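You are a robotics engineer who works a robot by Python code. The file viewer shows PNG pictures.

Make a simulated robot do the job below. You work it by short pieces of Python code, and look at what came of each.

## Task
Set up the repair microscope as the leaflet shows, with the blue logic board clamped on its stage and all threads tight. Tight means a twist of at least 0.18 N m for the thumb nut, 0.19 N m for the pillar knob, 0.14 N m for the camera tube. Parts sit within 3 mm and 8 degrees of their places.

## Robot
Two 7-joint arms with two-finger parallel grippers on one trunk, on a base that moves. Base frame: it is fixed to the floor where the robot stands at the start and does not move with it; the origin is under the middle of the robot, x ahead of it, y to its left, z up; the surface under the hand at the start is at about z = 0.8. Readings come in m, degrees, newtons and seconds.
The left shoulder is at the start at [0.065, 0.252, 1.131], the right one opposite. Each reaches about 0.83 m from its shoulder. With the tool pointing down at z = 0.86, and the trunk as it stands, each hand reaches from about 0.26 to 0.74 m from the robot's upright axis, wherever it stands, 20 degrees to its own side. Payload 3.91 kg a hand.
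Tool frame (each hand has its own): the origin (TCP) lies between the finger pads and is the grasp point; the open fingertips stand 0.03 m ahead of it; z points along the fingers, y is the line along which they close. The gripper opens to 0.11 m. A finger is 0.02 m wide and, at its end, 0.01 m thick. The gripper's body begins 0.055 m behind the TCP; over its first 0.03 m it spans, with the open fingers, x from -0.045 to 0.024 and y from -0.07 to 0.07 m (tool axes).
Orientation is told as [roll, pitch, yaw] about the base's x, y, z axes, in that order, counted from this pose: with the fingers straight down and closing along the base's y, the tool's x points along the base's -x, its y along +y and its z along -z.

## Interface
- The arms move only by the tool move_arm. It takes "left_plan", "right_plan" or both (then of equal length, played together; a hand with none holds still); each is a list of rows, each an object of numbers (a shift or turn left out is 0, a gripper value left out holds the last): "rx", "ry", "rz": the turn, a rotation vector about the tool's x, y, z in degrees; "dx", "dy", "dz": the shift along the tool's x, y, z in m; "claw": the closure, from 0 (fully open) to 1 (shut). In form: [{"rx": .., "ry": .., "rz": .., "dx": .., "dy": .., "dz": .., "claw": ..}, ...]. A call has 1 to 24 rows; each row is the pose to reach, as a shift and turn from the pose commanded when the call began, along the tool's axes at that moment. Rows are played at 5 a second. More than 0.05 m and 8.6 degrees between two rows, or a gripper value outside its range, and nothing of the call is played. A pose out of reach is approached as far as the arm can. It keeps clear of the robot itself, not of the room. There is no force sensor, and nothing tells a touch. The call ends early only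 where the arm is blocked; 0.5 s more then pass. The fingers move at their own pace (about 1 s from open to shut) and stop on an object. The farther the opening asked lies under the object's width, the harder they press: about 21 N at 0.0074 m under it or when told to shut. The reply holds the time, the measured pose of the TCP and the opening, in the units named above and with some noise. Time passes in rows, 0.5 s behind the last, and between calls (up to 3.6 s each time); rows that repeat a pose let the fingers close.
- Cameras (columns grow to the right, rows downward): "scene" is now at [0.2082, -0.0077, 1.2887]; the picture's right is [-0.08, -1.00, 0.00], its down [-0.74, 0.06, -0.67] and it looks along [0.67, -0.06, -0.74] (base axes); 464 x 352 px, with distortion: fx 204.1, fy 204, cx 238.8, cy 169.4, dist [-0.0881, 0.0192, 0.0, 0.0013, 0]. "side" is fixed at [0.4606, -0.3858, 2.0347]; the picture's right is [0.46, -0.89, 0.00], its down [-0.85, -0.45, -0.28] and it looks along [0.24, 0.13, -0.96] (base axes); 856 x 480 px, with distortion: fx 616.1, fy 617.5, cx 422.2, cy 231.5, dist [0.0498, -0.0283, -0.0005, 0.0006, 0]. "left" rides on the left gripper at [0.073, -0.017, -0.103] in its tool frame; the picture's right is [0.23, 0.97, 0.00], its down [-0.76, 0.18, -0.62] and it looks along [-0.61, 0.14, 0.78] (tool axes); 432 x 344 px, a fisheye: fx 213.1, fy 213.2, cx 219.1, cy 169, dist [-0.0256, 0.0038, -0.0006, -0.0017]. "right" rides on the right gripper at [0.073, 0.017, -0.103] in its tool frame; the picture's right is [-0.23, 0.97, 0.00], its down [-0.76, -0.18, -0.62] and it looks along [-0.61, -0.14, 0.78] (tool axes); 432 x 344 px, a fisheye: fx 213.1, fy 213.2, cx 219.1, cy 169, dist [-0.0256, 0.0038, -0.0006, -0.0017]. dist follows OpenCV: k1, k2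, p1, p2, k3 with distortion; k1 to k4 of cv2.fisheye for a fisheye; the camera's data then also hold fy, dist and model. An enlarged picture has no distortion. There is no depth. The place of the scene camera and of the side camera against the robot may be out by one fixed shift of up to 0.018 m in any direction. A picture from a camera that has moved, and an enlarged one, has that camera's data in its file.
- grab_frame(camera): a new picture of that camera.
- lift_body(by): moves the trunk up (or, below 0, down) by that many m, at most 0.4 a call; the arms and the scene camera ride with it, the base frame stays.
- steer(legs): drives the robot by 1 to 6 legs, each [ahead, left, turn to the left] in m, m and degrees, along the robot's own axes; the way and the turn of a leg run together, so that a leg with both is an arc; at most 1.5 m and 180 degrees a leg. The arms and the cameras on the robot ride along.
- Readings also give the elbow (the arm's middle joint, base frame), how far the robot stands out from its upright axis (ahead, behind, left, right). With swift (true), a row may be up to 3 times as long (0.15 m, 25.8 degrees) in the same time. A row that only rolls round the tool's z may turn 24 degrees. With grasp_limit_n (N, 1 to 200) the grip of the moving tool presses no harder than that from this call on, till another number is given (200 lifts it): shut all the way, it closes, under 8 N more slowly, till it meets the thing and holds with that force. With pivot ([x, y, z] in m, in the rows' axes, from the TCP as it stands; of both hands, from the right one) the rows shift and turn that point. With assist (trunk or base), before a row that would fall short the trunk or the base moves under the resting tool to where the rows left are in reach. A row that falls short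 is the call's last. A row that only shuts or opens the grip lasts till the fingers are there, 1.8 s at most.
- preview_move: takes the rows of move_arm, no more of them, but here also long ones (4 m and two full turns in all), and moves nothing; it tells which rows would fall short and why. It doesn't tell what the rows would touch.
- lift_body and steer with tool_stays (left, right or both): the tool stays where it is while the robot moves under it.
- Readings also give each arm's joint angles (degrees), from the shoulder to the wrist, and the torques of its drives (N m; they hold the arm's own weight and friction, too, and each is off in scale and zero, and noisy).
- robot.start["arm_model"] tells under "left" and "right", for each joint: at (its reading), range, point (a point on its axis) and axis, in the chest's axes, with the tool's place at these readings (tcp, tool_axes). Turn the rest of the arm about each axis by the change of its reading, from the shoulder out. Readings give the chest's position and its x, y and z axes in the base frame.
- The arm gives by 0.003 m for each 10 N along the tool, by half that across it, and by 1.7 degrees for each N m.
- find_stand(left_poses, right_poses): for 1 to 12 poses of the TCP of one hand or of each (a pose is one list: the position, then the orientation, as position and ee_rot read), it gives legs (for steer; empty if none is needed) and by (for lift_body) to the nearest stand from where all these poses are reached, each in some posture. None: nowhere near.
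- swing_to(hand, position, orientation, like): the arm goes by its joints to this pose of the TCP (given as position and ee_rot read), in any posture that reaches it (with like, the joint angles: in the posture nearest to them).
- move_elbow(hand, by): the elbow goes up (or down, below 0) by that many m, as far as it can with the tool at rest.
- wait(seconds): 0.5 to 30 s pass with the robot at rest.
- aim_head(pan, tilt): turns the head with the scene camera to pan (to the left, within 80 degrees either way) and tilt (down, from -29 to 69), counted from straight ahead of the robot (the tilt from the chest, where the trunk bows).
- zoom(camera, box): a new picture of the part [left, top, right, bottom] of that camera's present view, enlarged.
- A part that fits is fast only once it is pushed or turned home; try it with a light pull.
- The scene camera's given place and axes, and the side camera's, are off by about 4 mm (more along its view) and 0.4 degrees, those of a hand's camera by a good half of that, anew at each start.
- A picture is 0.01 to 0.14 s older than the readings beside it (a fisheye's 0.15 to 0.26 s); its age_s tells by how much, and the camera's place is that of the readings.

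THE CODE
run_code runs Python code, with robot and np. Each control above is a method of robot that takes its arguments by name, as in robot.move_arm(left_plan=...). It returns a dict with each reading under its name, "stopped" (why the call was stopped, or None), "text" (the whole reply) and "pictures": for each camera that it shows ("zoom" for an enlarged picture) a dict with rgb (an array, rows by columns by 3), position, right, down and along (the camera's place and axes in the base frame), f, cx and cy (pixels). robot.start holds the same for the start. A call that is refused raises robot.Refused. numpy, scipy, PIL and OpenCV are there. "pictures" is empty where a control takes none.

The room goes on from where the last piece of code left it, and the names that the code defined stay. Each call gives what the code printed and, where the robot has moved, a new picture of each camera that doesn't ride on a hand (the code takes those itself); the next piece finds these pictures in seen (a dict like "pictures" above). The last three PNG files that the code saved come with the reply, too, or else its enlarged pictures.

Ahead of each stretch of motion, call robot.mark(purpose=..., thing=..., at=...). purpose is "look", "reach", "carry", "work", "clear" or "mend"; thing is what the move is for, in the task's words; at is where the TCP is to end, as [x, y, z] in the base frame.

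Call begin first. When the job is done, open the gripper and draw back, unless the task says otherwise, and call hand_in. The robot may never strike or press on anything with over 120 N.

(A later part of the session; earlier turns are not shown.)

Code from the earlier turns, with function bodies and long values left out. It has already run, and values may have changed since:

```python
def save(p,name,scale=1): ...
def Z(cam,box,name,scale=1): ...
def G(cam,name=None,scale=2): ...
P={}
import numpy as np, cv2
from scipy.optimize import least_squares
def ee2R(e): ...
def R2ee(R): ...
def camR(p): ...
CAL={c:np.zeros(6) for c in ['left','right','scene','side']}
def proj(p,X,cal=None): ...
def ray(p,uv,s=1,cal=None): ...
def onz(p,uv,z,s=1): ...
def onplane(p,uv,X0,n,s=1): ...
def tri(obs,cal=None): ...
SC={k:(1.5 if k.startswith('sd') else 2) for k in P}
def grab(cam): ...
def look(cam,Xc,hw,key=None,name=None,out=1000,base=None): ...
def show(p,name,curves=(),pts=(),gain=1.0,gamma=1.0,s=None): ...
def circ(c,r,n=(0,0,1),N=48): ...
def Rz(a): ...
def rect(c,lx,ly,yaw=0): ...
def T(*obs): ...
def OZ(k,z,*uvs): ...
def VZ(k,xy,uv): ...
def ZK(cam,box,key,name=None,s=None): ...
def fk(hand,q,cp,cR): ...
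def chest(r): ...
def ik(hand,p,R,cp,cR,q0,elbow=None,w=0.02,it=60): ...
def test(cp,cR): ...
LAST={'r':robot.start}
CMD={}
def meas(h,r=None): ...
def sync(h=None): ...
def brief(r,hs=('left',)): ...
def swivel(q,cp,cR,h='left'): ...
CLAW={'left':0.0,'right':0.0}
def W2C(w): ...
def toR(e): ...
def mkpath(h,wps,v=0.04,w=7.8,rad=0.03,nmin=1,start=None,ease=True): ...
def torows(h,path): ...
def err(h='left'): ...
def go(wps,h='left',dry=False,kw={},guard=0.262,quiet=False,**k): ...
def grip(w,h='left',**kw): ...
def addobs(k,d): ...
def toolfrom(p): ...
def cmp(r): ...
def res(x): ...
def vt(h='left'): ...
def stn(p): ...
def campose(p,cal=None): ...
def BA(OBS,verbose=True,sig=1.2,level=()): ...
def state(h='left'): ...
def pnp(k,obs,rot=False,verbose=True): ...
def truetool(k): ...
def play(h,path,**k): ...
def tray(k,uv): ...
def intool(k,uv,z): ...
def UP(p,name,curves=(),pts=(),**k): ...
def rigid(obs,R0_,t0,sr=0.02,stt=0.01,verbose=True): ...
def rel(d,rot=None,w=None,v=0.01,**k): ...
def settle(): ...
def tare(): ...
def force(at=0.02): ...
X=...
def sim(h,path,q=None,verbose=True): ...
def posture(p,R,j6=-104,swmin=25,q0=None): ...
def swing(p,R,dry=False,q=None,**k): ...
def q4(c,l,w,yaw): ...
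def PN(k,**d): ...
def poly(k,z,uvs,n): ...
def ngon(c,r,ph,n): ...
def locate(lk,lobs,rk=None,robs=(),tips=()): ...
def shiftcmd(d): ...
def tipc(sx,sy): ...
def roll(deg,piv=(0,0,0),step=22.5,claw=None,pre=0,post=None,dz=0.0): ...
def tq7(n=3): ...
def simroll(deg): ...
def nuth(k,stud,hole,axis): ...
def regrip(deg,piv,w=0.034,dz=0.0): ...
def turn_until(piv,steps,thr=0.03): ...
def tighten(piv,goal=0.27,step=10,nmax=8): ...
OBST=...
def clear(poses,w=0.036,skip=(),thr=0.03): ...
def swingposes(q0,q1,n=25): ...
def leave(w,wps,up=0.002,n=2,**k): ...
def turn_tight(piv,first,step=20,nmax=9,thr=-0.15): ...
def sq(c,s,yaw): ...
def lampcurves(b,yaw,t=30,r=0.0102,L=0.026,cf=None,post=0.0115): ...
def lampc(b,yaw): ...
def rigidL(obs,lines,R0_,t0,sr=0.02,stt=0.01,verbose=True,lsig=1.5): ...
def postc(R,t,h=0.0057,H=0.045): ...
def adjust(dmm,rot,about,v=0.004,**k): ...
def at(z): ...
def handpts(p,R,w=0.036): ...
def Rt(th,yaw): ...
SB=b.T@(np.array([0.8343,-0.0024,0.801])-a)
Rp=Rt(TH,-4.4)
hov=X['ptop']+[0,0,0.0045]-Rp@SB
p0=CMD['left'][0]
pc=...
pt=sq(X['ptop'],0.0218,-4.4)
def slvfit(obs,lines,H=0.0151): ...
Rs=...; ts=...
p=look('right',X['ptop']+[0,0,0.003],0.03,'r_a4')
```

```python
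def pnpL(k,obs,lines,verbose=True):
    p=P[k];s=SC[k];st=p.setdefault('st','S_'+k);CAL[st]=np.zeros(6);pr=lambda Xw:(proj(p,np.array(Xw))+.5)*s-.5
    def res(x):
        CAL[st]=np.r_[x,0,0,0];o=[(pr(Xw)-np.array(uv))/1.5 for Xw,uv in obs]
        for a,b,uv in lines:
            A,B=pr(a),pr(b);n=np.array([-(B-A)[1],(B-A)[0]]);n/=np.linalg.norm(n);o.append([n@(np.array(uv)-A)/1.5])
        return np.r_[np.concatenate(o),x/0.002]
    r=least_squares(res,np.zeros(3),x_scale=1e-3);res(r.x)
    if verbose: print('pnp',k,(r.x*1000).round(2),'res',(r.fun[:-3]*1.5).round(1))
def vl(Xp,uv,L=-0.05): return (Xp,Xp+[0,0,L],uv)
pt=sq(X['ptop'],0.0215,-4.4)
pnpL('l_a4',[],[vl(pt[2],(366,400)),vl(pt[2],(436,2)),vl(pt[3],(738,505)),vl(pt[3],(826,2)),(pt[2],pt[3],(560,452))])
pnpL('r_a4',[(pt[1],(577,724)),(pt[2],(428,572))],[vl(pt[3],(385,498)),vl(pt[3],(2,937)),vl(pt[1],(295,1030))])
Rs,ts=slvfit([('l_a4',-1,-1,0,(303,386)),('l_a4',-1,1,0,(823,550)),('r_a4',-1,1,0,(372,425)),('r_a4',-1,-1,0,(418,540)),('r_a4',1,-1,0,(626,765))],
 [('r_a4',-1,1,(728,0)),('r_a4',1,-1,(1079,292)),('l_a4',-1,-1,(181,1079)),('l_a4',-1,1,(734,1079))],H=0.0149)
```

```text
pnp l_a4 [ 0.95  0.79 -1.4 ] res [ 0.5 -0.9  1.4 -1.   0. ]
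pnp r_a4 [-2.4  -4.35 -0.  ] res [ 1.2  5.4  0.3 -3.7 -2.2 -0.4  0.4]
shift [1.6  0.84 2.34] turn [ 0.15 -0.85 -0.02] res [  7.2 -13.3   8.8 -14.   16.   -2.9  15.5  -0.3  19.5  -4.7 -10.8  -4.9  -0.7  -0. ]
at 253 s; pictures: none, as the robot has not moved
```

```python
pnpL('l_a4',[],[vl(pt[2],(366,400)),vl(pt[2],(436,2)),vl(pt[3],(738,505)),vl(pt[3],(826,2))])
pnpL('r_a4',[(pt[1],(577,724)),(pt[2],(428,572))],[vl(pt[3],(385,498)),vl(pt[3],(2,937)),vl(pt[1],(295,1030))])
Rs,ts=slvfit([('r_a4',-1,1,0,(372,425)),('r_a4',-1,-1,0,(418,540)),('r_a4',1,-1,0,(626,765))],
 [('r_a4',-1,1,(728,0)),('r_a4',1,-1,(1079,292)),('l_a4',-1,-1,(181,1079)),('l_a4',-1,1,(734,1079)),('l_a4',-1,-1,(297,415)),('l_a4',-1,1,(820,570))],H=0.0149)
show(P['r_a4'],'b.png',postc(Rz(-4.4),X['ptop'],0.01075,-0.05)+postc(Rs,ts,0.0149,0.1),gamma=0.6);show(P['l_a4'],'a.png',postc(Rz(-4.4),X['ptop'],0.01075,-0.05)+postc(Rs,ts,0.0149,0.1),gamma=0.6)
```

```text
pnp l_a4 [1.01 0.79 0.  ] res [ 0.6 -0.8  1.3 -1.1]
pnp r_a4 [-2.4  -4.35 -0.  ] res [ 1.2  5.4  0.3 -3.7 -2.2 -0.4  0.4]
shift [0.34 0.51 1.2 ] turn [-0.38  0.02  0.09] res [-1.3  0.2  0.5  0.2  1.1 -0.1 -3.3  1.5 -1.6  1.6 -2.9  3.7]
at 253 s; pictures: b.png, a.png
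```

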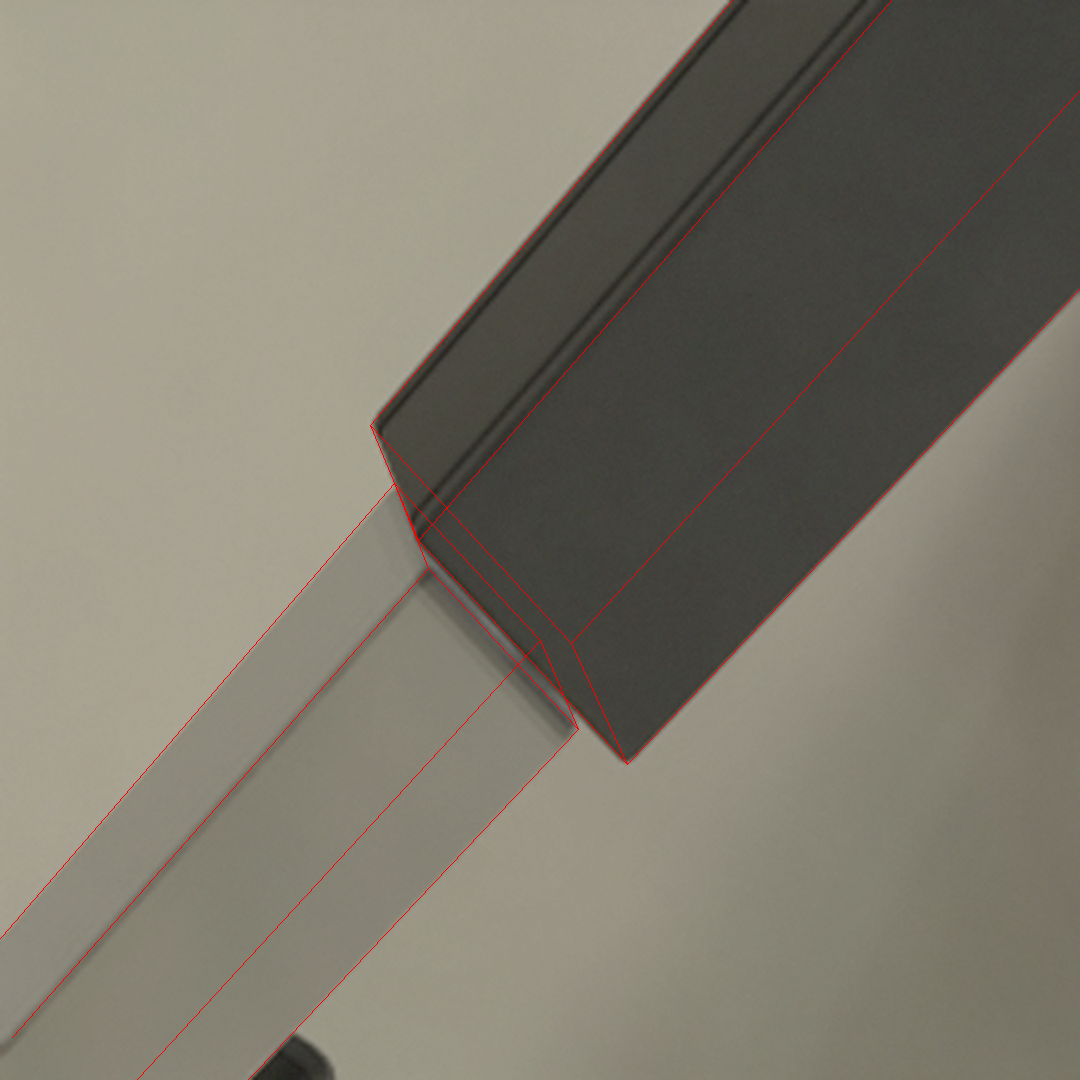

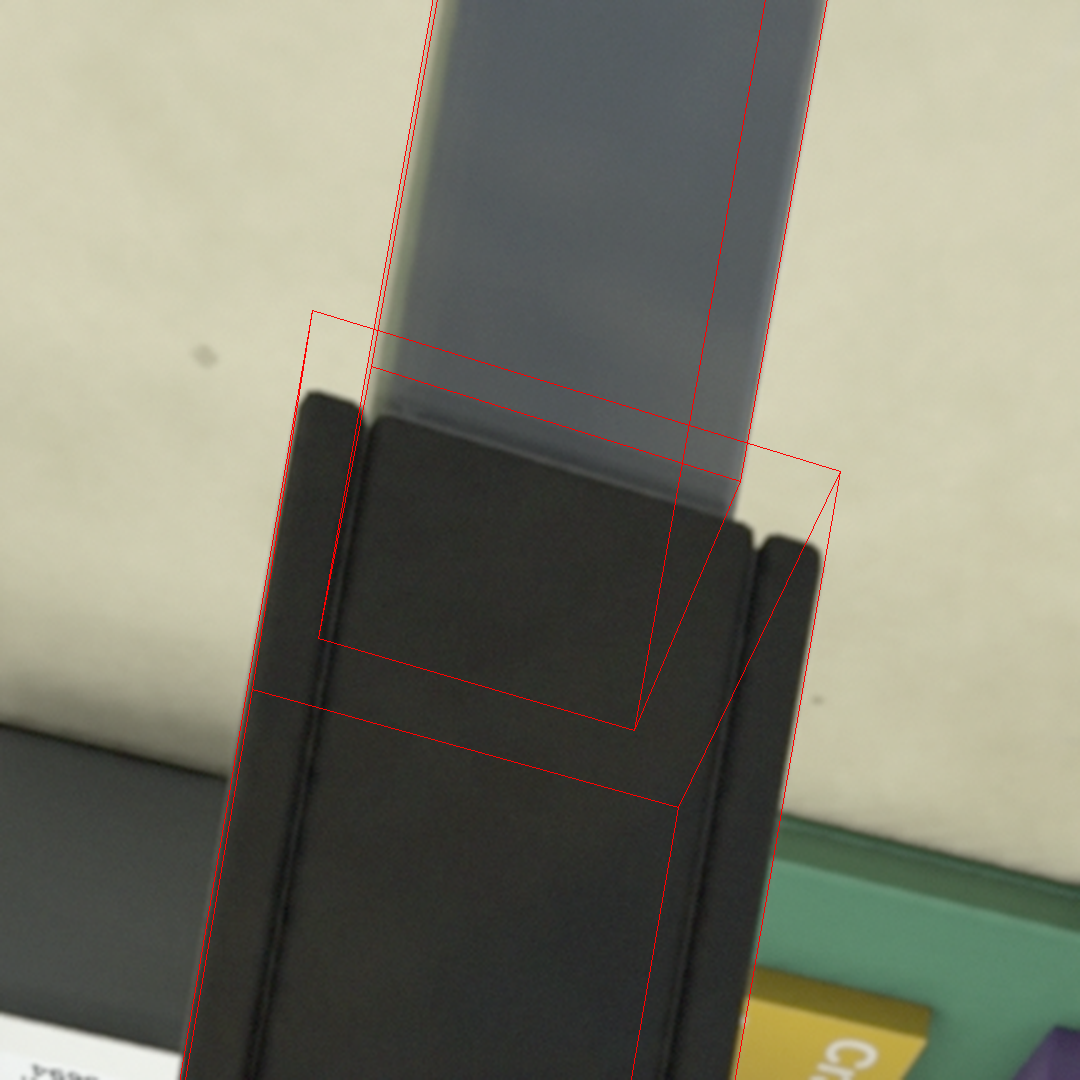

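```python
def feed(shift,steps,n=(0,0,-1)):
    p0,R=CMD['left'];s=np.array(shift)/1000;n=np.array(n,float)
    play('left',[(p0+s+n*d/1000,R,CLAW['left']) for d in steps]);return force()
w=feed([-0.3,-0.45,0],[0,2,4.5])
p=look('right',X['ptop']+[0,0,0.003],0.03,'r_a5');show(p,'b.png',gamma=0.6)
```

```text
left t 254.5 pos [0.6326, -0.1655, 1.07] rot [0.1, -51.9, -4.7] w 0.0303 
  q [83.3, 38.6, -86.7, 137.5, 23.3, -95.5, 88.2] tq [9.84, 0.44, 7.4, 1.76, -0.33, 0.34, 0.11] elb [0.4982, 0.1566, 1.1679]
  err mm [2.92 0.14 0.59] deg [-0.03 -0.11 -0.22]
  hand pushes with F [-0.7  0.5 -0.2] M [-0.08  0.13 -0.16] dtq [-0.43  0.36 -0.03  0.27  0.27  0.1  -0.03]
at 254 s; pictures: scene, side, b.png
```

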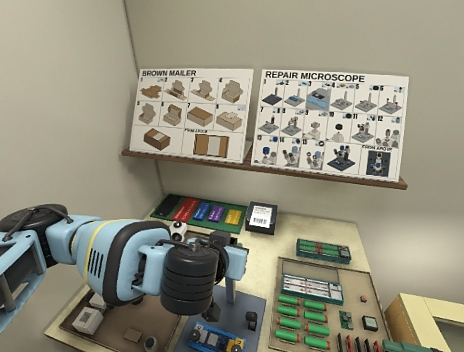

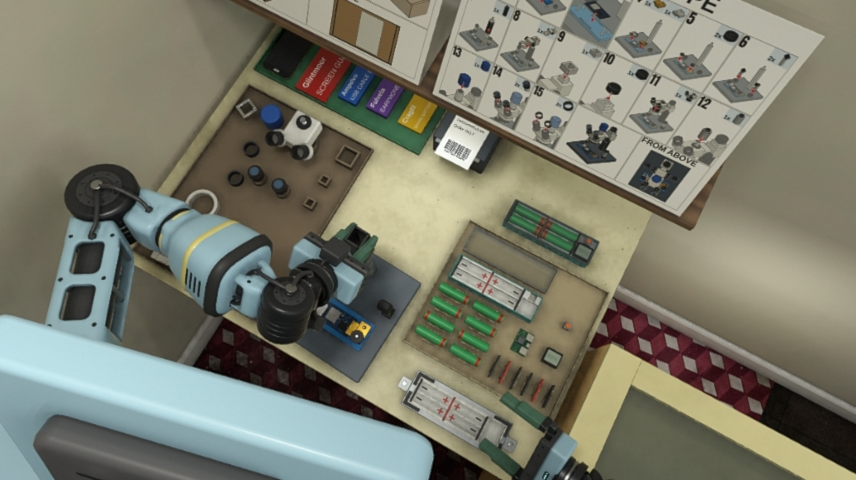

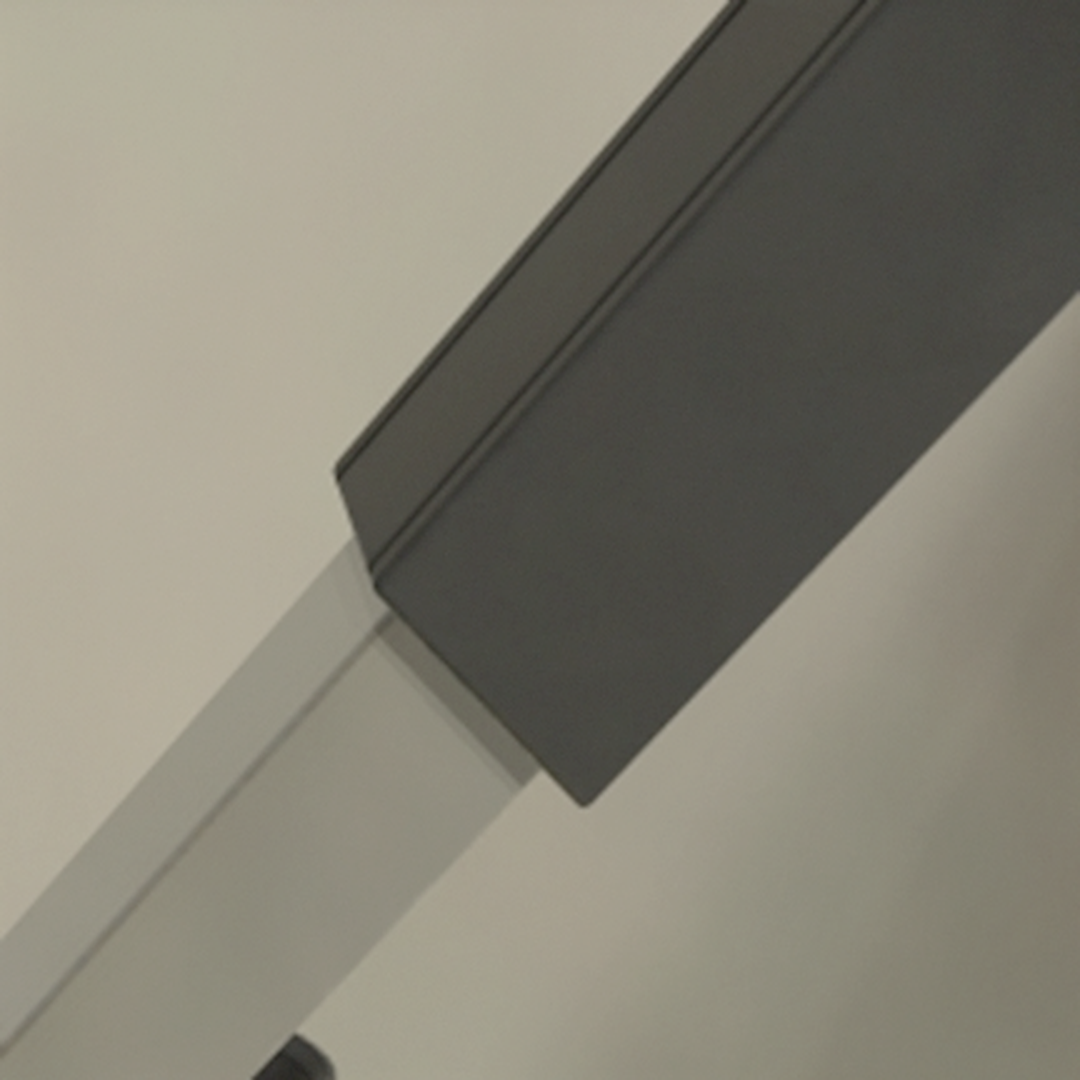

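```python
rel([0,0,-125],v=0.015);force()
p=look('right',X['ptop']+[-0.02,0,-0.01],0.07,'r_a6');UP(p,'b.png',gamma=0.6)
```

```text
left t 256.7 pos [0.6331, -0.164, 0.9433] rot [0.0, -51.9, -4.5] w 0.0303 
  q [71.4, 37.8, -98.1, 127.2, 3.8, -85.1, 93.5] tq [9.27, -0.92, 6.91, 4.52, -0.22, 0.89, 0.04] elb [0.4739, 0.1515, 1.1089]
  err mm [ 3.42  1.64 -1.11] deg [-0.09 -0.1  -0.1 ]
  hand pushes with F [-7.  -0.5  3.2] M [-0.13  0.07 -0.33] dtq [-1.   -1.   -0.52  3.03  0.38  0.65 -0.1 ]
at 257 s; pictures: scene, side, b.png
```

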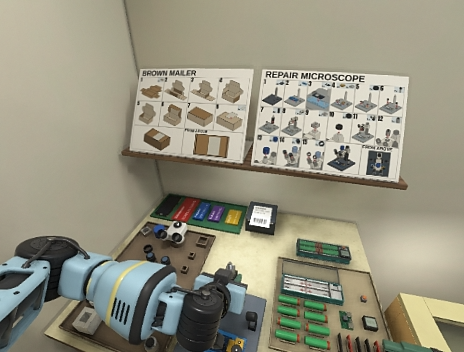

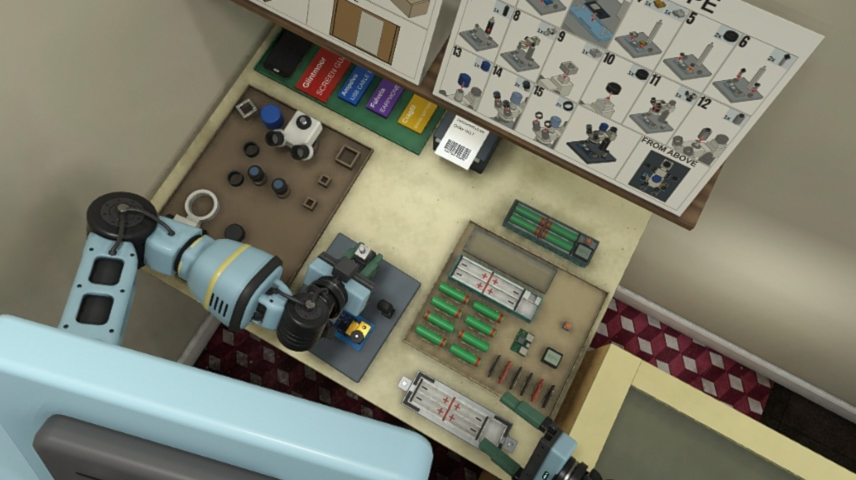

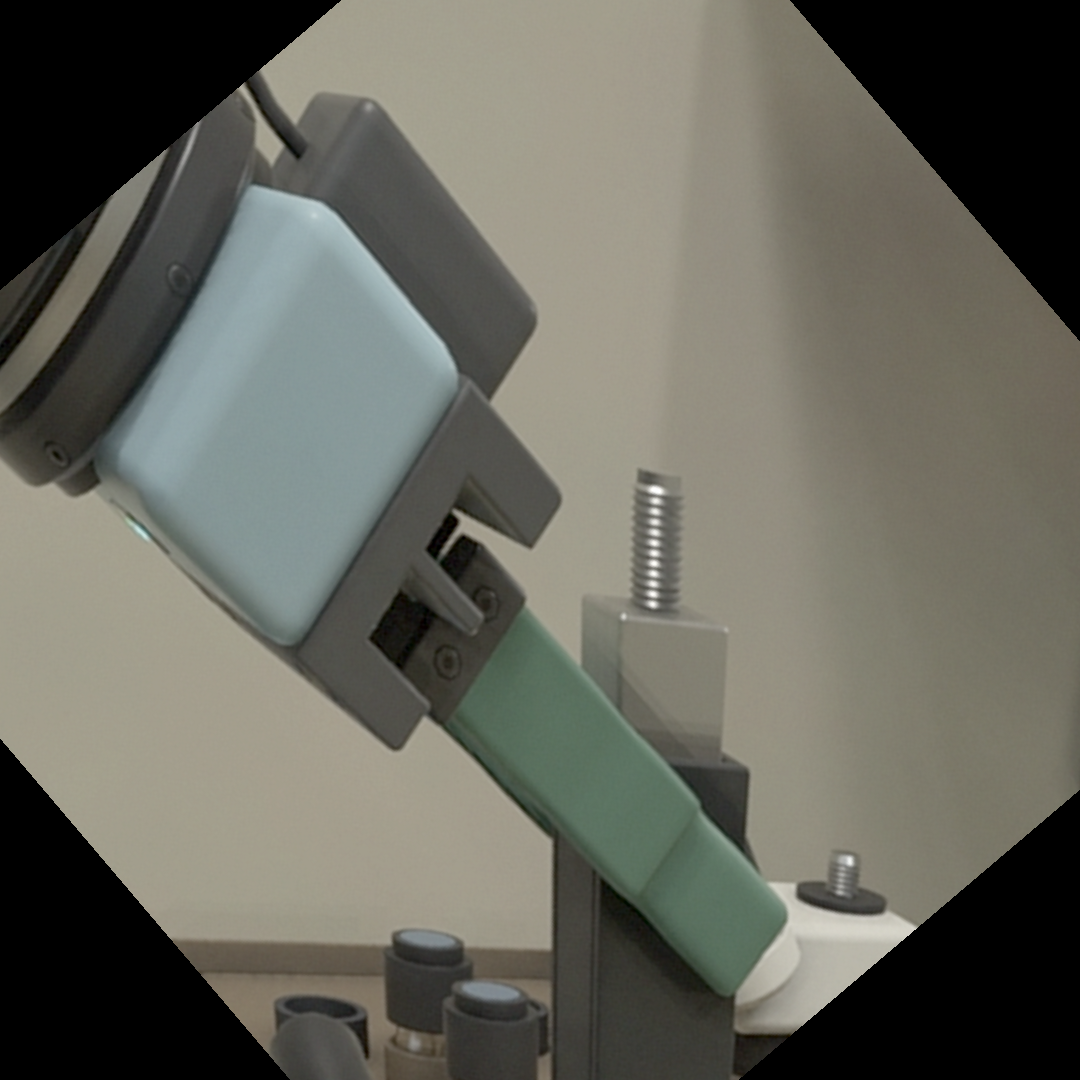

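```python
tare();rel([0,0,-32],v=0.008);force()
p=look('right',(0.64,-0.165,0.83),0.04,'r_a7');UP(p,'a.png',gamma=0.6)
p=look('side',(0.55,0.21,0.83),0.075,'sd_fa');show(p,'b.png',gamma=0.8)
p=robot.zoom(camera='side',box=[490,10,610,90])['pictures']['zoom'];p['cam']='side';show(p,'c.png',s=1.5)
```

```text
left t 258.3 pos [0.6329, -0.1638, 0.9129] rot [0.0, -51.9, -4.5] w 0.0303 
  q [69.0, 37.0, -100.3, 123.3, -0.1, -82.3, 95.5] tq [8.7, -1.24, 6.41, 4.43, -0.4, 0.75, 0.06] elb [0.4678, 0.1468, 1.097]
  err mm [3.22 1.84 0.49] deg [-0.09 -0.1  -0.1 ]
  hand pushes with F [-0.8 -0.2 -0.8] M [ 0.05 -0.37  0.13] dtq [-0.57 -0.32 -0.5  -0.09 -0.18 -0.14  0.02]
at 258 s; pictures: scene, side, a.png, b.png, c.png
```

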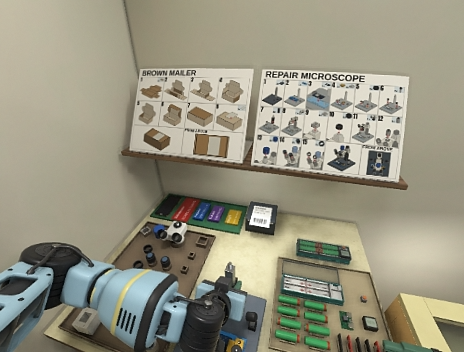

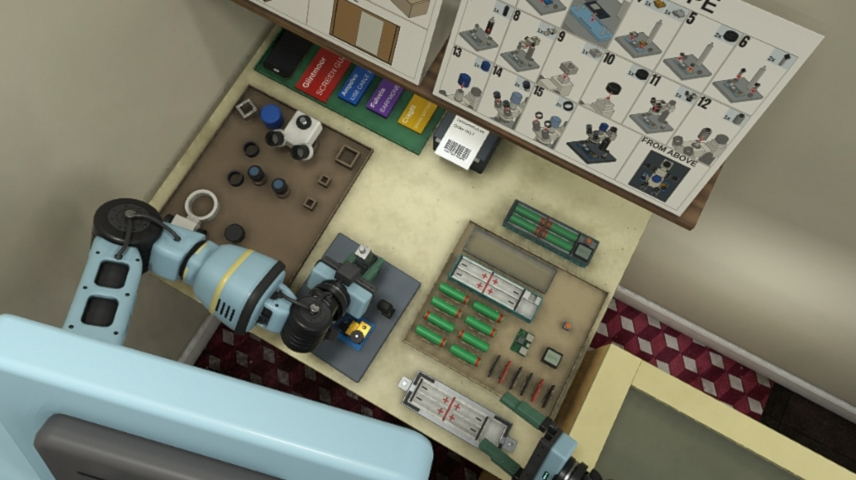

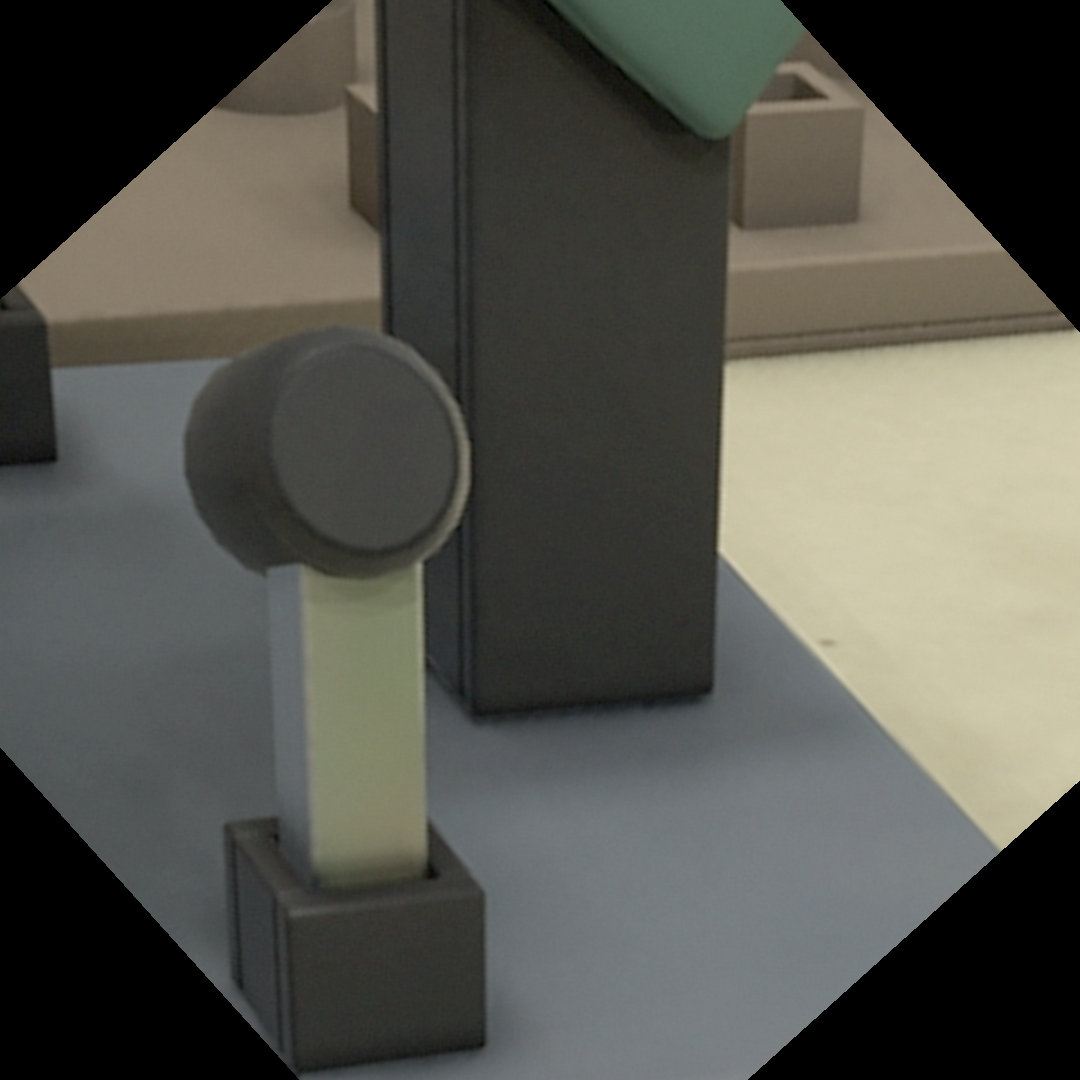

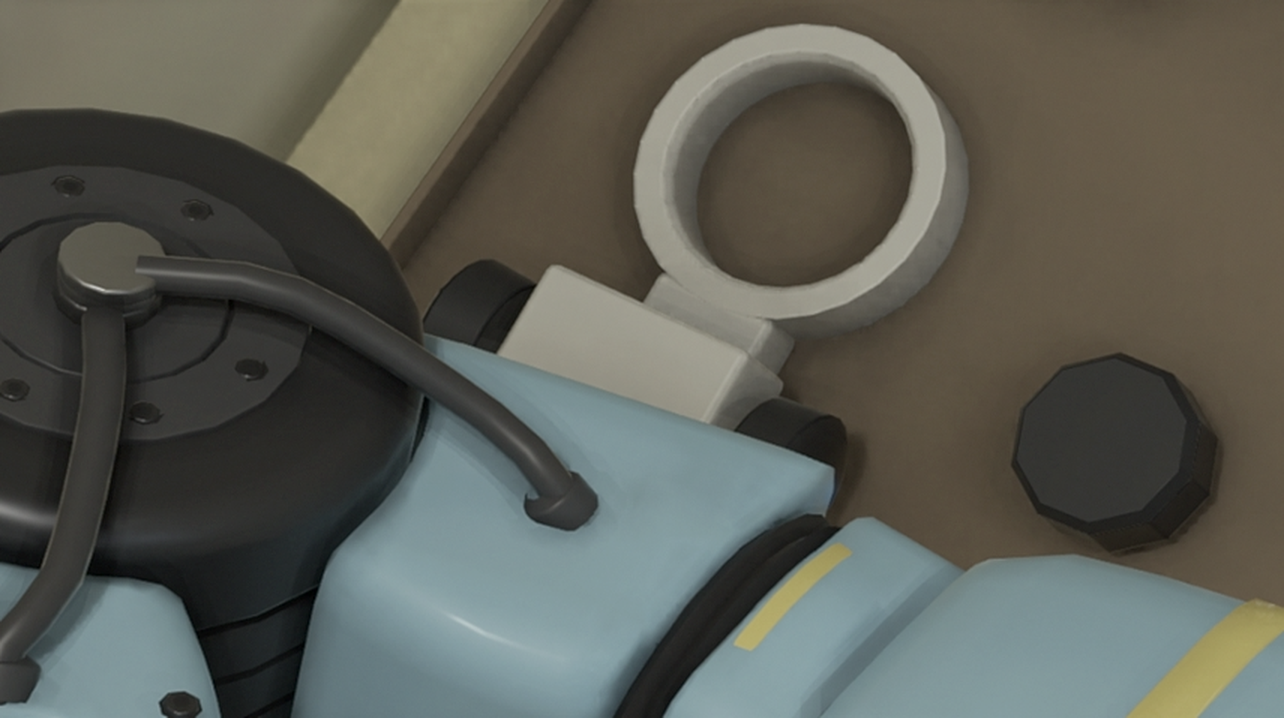

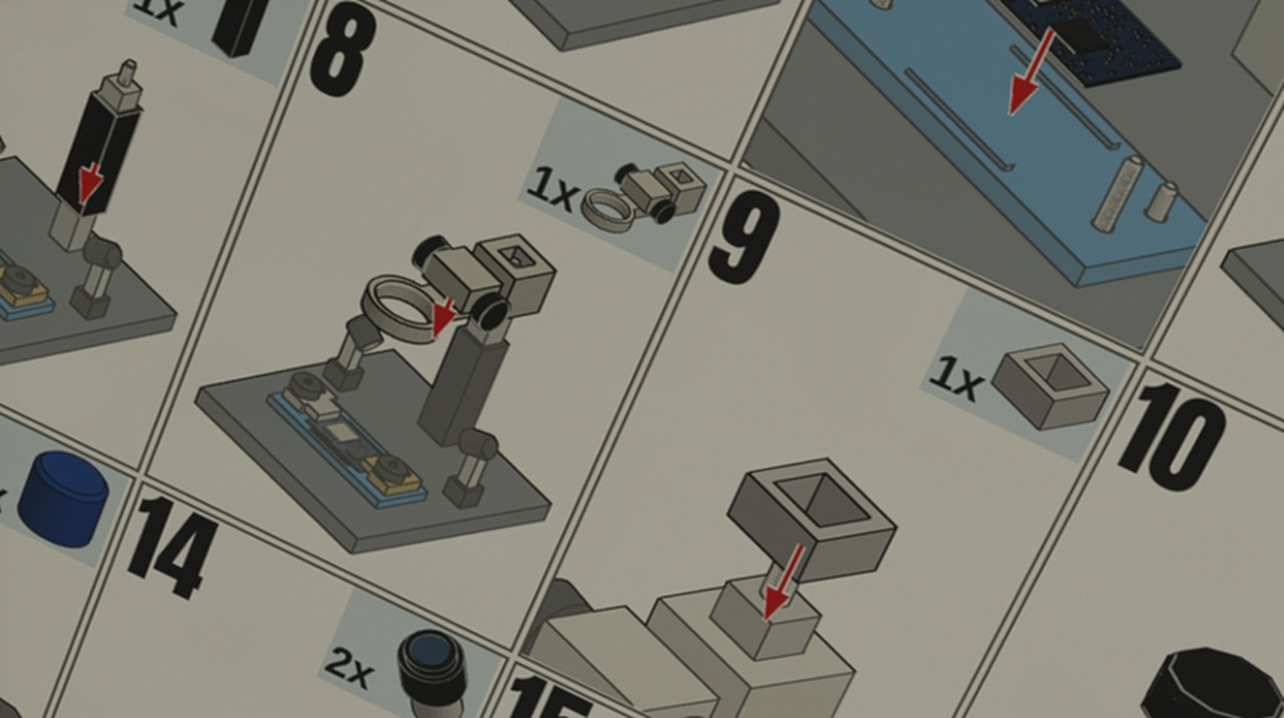

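```python
def finds(Xp,minres=0):
    out=[]
    for k,p in P.items():
        try:
            R,t=campose(p);q=(np.array(Xp)-t)@R
            if q[2]<=0: continue
            uv=proj(p,np.array(Xp));H,W=p['rgb'].shape[:2]
            if 0.08*W<uv[0]<0.92*W and 0.08*H<uv[1]<0.92*H: out.append((round(p['f']/np.linalg.norm(q)/1000,2),k))
        except Exception as e: pass
    return sorted(out,reverse=True)
print(finds((0.55,0.21,0.83)));print(finds((0.49,0.21,0.83)))
```

```text
[(np.float64(3.17), 'sd_g'), (np.float64(3.0), 'sd_fa'), (np.float64(1.78), 'l_c'), (np.float64(1.77), 'sd_b'), (np.float64(0.92), 'l_a'), (np.float64(0.91), 'r_f'), (np.float64(0.83), 'r_b'), (np.float64(0.79), 'sd_fl'), (np.float64(0.75), 'l_fl'), (np.float64(0.46), 'sd_full'), (np.float64(0.33), 'sc_full0'), (np.float64(0.32), 'sc_full1'), (np.float64(0.19), 'r_fl')]
[(np.float64(3.18), 'sd_g'), (np.float64(3.0), 'sd_fa'), (np.float64(1.93), 'r_n2'), (np.float64(1.93), 'r_n'), (np.float64(1.78), 'sd_b'), (np.float64(0.94), 'r_f'), (np.float64(0.87), 'l_a'), (np.float64(0.86), 'r_b'), (np.float64(0.8), 'sd_fl'), (np.float64(0.71), 'l_fl'), (np.float64(0.46), 'sd_full'), (np.float64(0.35), 'sc_full0'), (np.float64(0.2), 'r_fl')]
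at 258 s; pictures: none, as the robot has not moved
```

```python
show(P['sd_g'],'a.png',s=SC['sd_g']);show(P['l_a'],'b.png',s=SC['l_a']);show(P['r_f'],'c.png',s=SC['r_f']);print(SC['sd_g'],SC['l_a'],SC['r_f'],P['l_a']['position'],P['r_f']['position'])
```

```text
1.5 2 2.5 [0.5557 0.2352 1.0242] [ 0.3445 -0.0924  1.2223]
at 258 s; pictures: a.png, b.png, c.png
```

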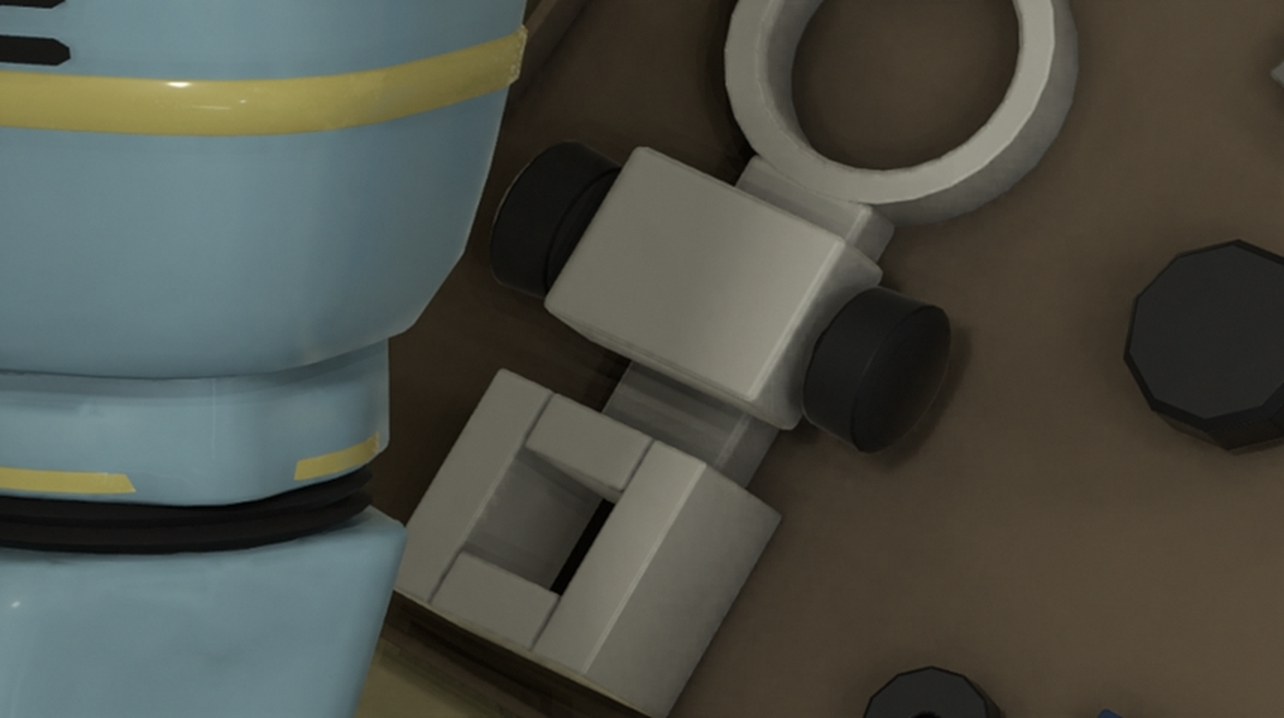

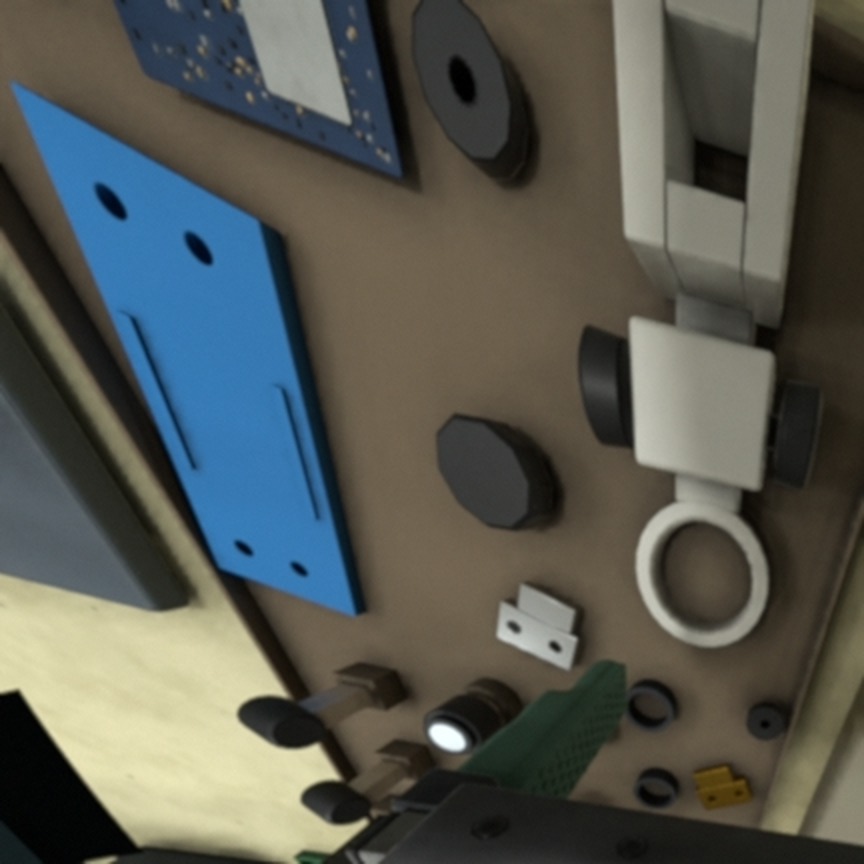

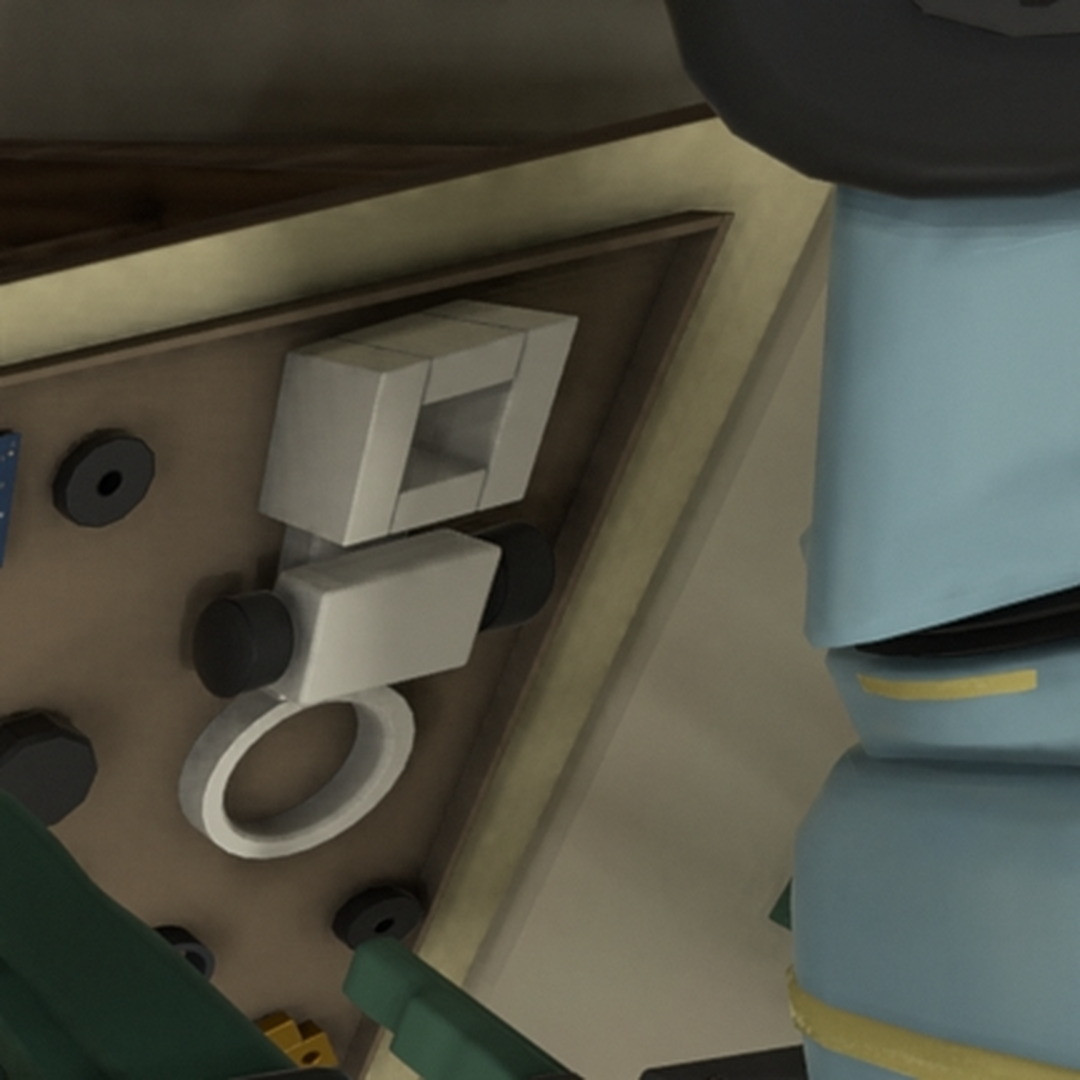

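```python
print('block');B=np.array([T(('sd_g',500,368),('r_f',524,498),('l_a',790,283)),T(('sd_g',703,461),('r_f',343,547),('l_a',625,238)),T(('sd_g',583,673),('r_f',385,372)),T(('sd_g',393,590),('r_f',578,317))])
T(('sd_g',781,517),('r_f',260,511))
print('hole');Hh=np.array([T(('sd_g',526,447),('r_f',486,469)),T(('sd_g',622,492),('r_f',399,494)),T(('sd_g',558,595),('r_f',422,405)),T(('sd_g',463,549),('r_f',514,380))])
print('gear');G=np.array([T(('sd_g',640,146),('r_f',465,665),('l_a',761,492)),T(('sd_g',843,238),('r_f',298,703),('l_a',636,460)),T(('sd_g',751,400),('r_f',322,590),('l_a',630,317)),T(('sd_g',544,308),('r_f',501,547),('l_a',775,352))])
print(B.mean(0),Hh.mean(0),G.mean(0))
print('knob face',T(('sd_g',899,380),('r_f',222,650)))
print('ring',T(('sd_fa',790,170),('r_f',308,772),('l_a',703,574)))
print(VZ('sd_g',G[1],(883,272)),VZ('sd_g',G[2],(797,428)))
```

```text
block
[0.5083 0.232  0.8397] [1.05 0.97 1.43]
[0.511  0.1839 0.842 ] [0.42 0.32 0.14]
[0.4651 0.1819 0.8412] [0.26 0.26]
[0.461  0.22   0.8492] [1.19 1.19]
[0.5102 0.1833 0.8024] [0.14 0.14]
hole
[0.4972 0.2159 0.8429] [0.17 0.17]
[0.4984 0.1941 0.8433] [0.07 0.07]
[0.4758 0.1943 0.8416] [0.07 0.07]
[0.4746 0.2153 0.8429] [0.27 0.27]
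gear
[0.5594 0.2339 0.8376] [0.9  0.54 0.47]
[0.5609 0.1859 0.8392] [0.73 0.6  0.32]
[0.5252 0.1842 0.8382] [0.66 0.6  0.36]
[0.5224 0.2311 0.8389] [0.54 0.5  0.6 ]
[0.4863 0.2045 0.843 ] [0.4865 0.2049 0.8427] [0.542  0.2088 0.8385]
[0.5433 0.167  0.8257] [0.32 0.32]
knob face [0.5433 0.167  0.8257]
[0.6001 0.2113 0.8168] [1.28 0.41 1.6 ]
ring [0.6001 0.2113 0.8168]
(0.8179, 0.0) (0.8162, 1.08)
at 258 s; pictures: none, as the robot has not moved
```

```python
FY=3.3;X['fa']=np.array([0.4865,0.2049,0.842])
gf=X['fa']+Rz(FY)@[0.008,0,0];gf[2]=0.838;Rf=ee2R([0,0,FY])
OBST['fa_block']=((0.4865,0.205),0.032,0.843);OBST['fa_gear']=((0.542,0.209),0.046,0.841);del OBST['sleeve']
OBST['slv']=((0.6401,-0.165),0.021,0.922)
p0,R=CMD['left']
pathA=leave(0.046,[(p0-0.05*R[:,2]+[0,0,0.004],None),((0.56,-0.09,0.965),Rt(35,0)),((0.55,0.0,0.96),Rt(20,2),0.066)],up=0.0)
qA,_,_=sim('left',pathA);clear(pathA,w=0.046,skip=('pillar','slv'))
pathB=leave(0.046,[(p0-0.05*R[:,2]+[0,0,0.004],None),((0.56,-0.05,0.965),Rt(35,0)),(gf+[0,0,0.06],Rf,0.066)],up=0.0)
sim('left',pathB)
for z in(0.838,0.89):
    q2,e,elb=posture((gf[0],gf[1],z),Rf);print(q2.round(),e,elb)
ps=swingposes(qA,q2);clear(ps,w=0.066,thr=0.06);print(np.array([p+R_[:,2]*.03 for p,R_ in ps[::3]]).round(3))
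cp,cR=chest(LAST['r']);print([fk('left',qA+(q2-qA)*s,cp,cR)[2][3][1].round(3) for s in np.linspace(0,1,9)])
```

```text
sim left rows 9 err 0.0000 elbow ymax 0.274 zmin 1.095 end [0.36  0.274 1.194] q [ 78.  70. -91. 139.  48. -76.  77.] j6 -91..-76 j7 77..96 j2min 37
clearance {}
sim left rows 14 err 0.0000 elbow ymax 0.305 zmin 1.095 end [0.244 0.305 1.238] q [ 77.  92. -98. 117.  76. -62.  31.] j6 -91..-60 j7 31..96 j2min 37
[  -4.   35.   19.  110.   38. -103.   -0.] 2.0770370905276122e-16 [0.1916 0.1682 0.9814]
[  -7.   47.   18.  116.   51. -103.   11.] 2.9893669801409083e-16 [0.1902 0.2211 1.0303]
clearance {'lamp1': (0.0499, 6), 'fa_gear': (0.0193, 24), 'knob': (0.0507, 22), 'fa_block': (0.017, 24)}
[[ 0.56   0.     0.932]
 [ 0.58  -0.006  0.934]
 [ 0.595 -0.006  0.935]
 [ 0.605  0.003  0.932]
 [ 0.609  0.024  0.925]
 [ 0.602  0.056  0.912]
 [ 0.583  0.098  0.895]
 [ 0.547  0.149  0.876]
 [ 0.494  0.205  0.86 ]]
[np.float64(0.274), np.float64(0.267), np.float64(0.26), np.float64(0.253), np.float64(0.246), np.float64(0.24), np.float64(0.234), np.float64(0.227), np.float64(0.221)]
at 258 s; pictures: none, as the robot has not moved
```

```python
for wp2 in [((0.565,-0.15,0.965),Rt(48,-4)),((0.56,-0.12,0.97),Rt(42,-2))]:
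    pathA=leave(0.046,[(p0-0.045*R[:,2]+[0,0,0.004],None),(wp2[0],wp2[1],0.066)],up=0.0)
    qA,_,_=sim('left',pathA)
    q2,e,elb=posture((gf[0],gf[1],0.895),Rf)
    ps=swingposes(qA,q2);clear(ps,w=0.066,thr=0.05);print(np.array([p+R_[:,2]*.03 for p,R_ in ps[::3]]).round(3))
    print([float(fk('left',qA+(q2-qA)*s,cp,cR)[2][3][1].round(3)) for s in np.linspace(0,1,9)])
```

```text
sim left rows 6 err 0.0000 elbow ymax 0.166 zmin 1.095 end [0.462 0.166 1.108] q [ 70.  41. -99. 141.   6. -96.  95.] j6 -96..-83 j7 95..96 j2min 37
clearance {'pillar': (0.0097, 6), 'lamp1': (0.0015, 11), 'slv': (0.0081, 6), 'knob': (0.0389, 20), 'fa_gear': (0.0196, 21), 'fa_block': (0.0179, 22)}
[[ 0.587 -0.152  0.945]
 [ 0.6   -0.137  0.937]
 [ 0.609 -0.111  0.926]
 [ 0.612 -0.073  0.91 ]
 [ 0.606 -0.026  0.893]
 [ 0.591  0.027  0.877]
 [ 0.567  0.085  0.865]
 [ 0.534  0.146  0.86 ]
 [ 0.494  0.205  0.865]]
[0.166, 0.17, 0.175, 0.181, 0.189, 0.197, 0.206, 0.214, 0.223]
sim left rows 6 err 0.0000 elbow ymax 0.192 zmin 1.095 end [0.449 0.192 1.126] q [ 72.  46. -96. 143.  15. -94.  94.] j6 -94..-83 j7 94..96 j2min 37
clearance {'pillar': (0.023, 5), 'slv': (0.0254, 6), 'lamp1': (0.0147, 11), 'fa_gear': (0.0233, 23), 'knob': (0.044, 21), 'fa_block': (0.0213, 23)}
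[[ 0.58  -0.121  0.948]
 [ 0.593 -0.112  0.942]
 [ 0.603 -0.092  0.934]
 [ 0.608 -0.06   0.921]
 [ 0.605 -0.018  0.906]
 [ 0.593  0.031  0.89 ]
 [ 0.57   0.087  0.875]
 [ 0.536  0.146  0.866]
 [ 0.494  0.205  0.865]]
[0.192, 0.193, 0.195, 0.198, 0.202, 0.206, 0.212, 0.217, 0.223]
at 258 s; pictures: none, as the robot has not moved
```

```python
for wp2 in [((0.565,-0.08,0.985),Rt(32,0)),((0.57,-0.06,0.975),Rt(28,0))]:
    pathA=leave(0.046,[(p0-0.04*R[:,2]+[0,0,0.006],None),(wp2[0],wp2[1],0.066)],up=0.0,rad=0.02)
    qA,_,_=sim('left',pathA);clear(pathA[3:],w=0.046)
    q2,e,elb=posture((gf[0],gf[1],0.895),Rf)
    ps=swingposes(qA,q2);clear(ps,w=0.066,thr=0.05);print(np.array([p+R_[:,2]*.03 for p,R_ in ps[::3]]).round(3))
    print([float(fk('left',qA+(q2-qA)*s,cp,cR)[2][3][1].round(3)) for s in np.linspace(0,1,9)])
print(np.array([p+R_[:,2]*.03 for p,R_,c in pathA]).round(3))
```

```text
sim left rows 7 err 0.0000 elbow ymax 0.226 zmin 1.095 end [0.429 0.226 1.163] q [ 77.  55. -90. 143.  34. -88.  89.] j6 -90..-83 j7 89..96 j2min 37
clearance {'pillar': (0.0063, 0), 'slv': (0.0119, 0)}
clearance {'pillar': (0.0411, 4), 'lamp1': (0.0412, 11), 'fa_gear': (0.0243, 24), 'fa_block': (0.022, 24)}
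[[ 0.581 -0.08   0.96 ]
 [ 0.594 -0.079  0.958]
 [ 0.605 -0.067  0.952]
 [ 0.612 -0.044  0.943]
 [ 0.611 -0.009  0.928]
 [ 0.6    0.035  0.911]
 [ 0.578  0.088  0.892]
 [ 0.543  0.145  0.875]
 [ 0.494  0.205  0.865]]
[0.226, 0.223, 0.221, 0.22, 0.219, 0.22, 0.22, 0.222, 0.223]
sim left rows 8 err 0.0000 elbow ymax 0.240 zmin 1.095 end [0.414 0.24  1.173] q [ 78.  59. -91. 140.  39. -83.  85.] j6 -90..-83 j7 85..96 j2min 37
clearance {'pillar': (0.0056, 0), 'slv': (0.01, 0)}
clearance {'lamp1': (0.0427, 11), 'fa_gear': (0.0243, 24), 'fa_block': (0.022, 24)}
[[ 0.584 -0.06   0.949]
 [ 0.598 -0.062  0.949]
 [ 0.609 -0.054  0.946]
 [ 0.615 -0.034  0.939]
 [ 0.614 -0.003  0.927]
 [ 0.604  0.039  0.911]
 [ 0.581  0.09   0.893]
 [ 0.545  0.146  0.876]
 [ 0.494  0.205  0.865]]
[0.24, 0.235, 0.231, 0.229, 0.226, 0.225, 0.224, 0.223, 0.223]
[[ 0.653 -0.167  0.894]
 [ 0.653 -0.167  0.894]
 [ 0.641 -0.167  0.905]
 [ 0.621 -0.157  0.925]
 [ 0.61  -0.13   0.932]
 [ 0.6   -0.102  0.938]
 [ 0.589 -0.074  0.945]
 [ 0.584 -0.06   0.949]]
at 258 s; pictures: none, as the robot has not moved
```

```python
pathA=leave(0.046,[(p0-0.058*R[:,2]+[0,0,0.008],Rt(46,-4.4)),((0.57,-0.07,0.98),Rt(30,0),0.064)],up=0.0,rad=0.012)
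qA,_,_=sim('left',pathA);print(np.array([p+R_[:,2]*.03 for p,R_,c in pathA]).round(3))
tips=np.array([p+R_[:,2]*.03 for p,R_,c in pathA]);assert all((t[0]<0.614) or abs(t[1]+0.166)<0.004 for t in tips)
robot.mark(purpose='clear',thing='sleeve',at=[0.57,-0.07,0.98])
play('left',pathA)
q2,e,elb=posture((gf[0],gf[1],0.893),Rf)
ps=swingposes(LAST['r']['left_joint angles'],q2);o=clear(ps,w=0.066,thr=0.05);assert min(v[0] for v in o.values())>0.018
robot.mark(purpose='reach',thing='focus arm',at=[float(v) for v in gf])
swing((gf[0],gf[1],0.893),Rf,q=q2);settle();state()
fb=sq(X['fa'],0.046,FY);fh=sq(X['fa'],0.023,FY)
p=look('left',X['fa']+[0.015,0,-0.005],0.06,'l_b1');show(p,'a.png',[fb,fh])
p=look('right',(0.64,-0.165,0.9),0.075,'r_b1');UP(p,'b.png',gamma=0.6)
```

```text
sim left rows 7 err 0.0000 elbow ymax 0.233 zmin 1.095 end [0.421 0.233 1.167] q [ 77.  57. -90. 141.  37. -86.  87.] j6 -92..-83 j7 87..96 j2min 37
[[ 0.653 -0.167  0.894]
 [ 0.653 -0.167  0.894]
 [ 0.639 -0.166  0.907]
 [ 0.609 -0.163  0.932]
 [ 0.598 -0.127  0.942]
 [ 0.589 -0.089  0.95 ]
 [ 0.585 -0.07   0.954]]
left t 260.3 pos [0.5718, -0.0709, 0.9817] rot [-0.2, -30.1, -0.1] w 0.0641 
  q [77.0, 56.5, -89.5, 141.1, 37.2, -85.7, 86.4] tq [6.98, 2.86, 6.31, 2.61, -0.3, 0.19, 0.12] elb [0.4196, 0.2302, 1.1648]
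  err mm [ 1.8 -0.9  1.7] deg [-0.17 -0.1  -0.2 ]
clearance {'pillar': (0.0432, 3), 'lamp1': (0.0412, 11), 'fa_gear': (0.0223, 24), 'fa_block': (0.02, 24)}
swing q [  -7.   47.   19.  116.   51. -103.   11.] err 0.0000 sw 57 elbow [0.191 0.22  1.031] ymax 0.231
left t 264.5 pos [0.4953, 0.2063, 0.8933] rot [-0.2, 0.0, 3.3] w 0.0641 
  q [-7.4, 47.8, 18.4, 115.8, 51.9, -102.7, 11.0] tq [1.7, 12.47, 6.11, 3.9, 0.37, 0.13, 0.18] elb [0.1908, 0.2232, 1.0328]
  err mm [0.81 0.94 0.3 ] deg [-0.2  -0.01  0.  ]
cam-cmd [-0.   0.4 -0.7] [-0.22 -0.02 -0.01] read-cmd [0.9 0.7 0.4]
at 265 s; pictures: scene, side, a.png, b.png
```

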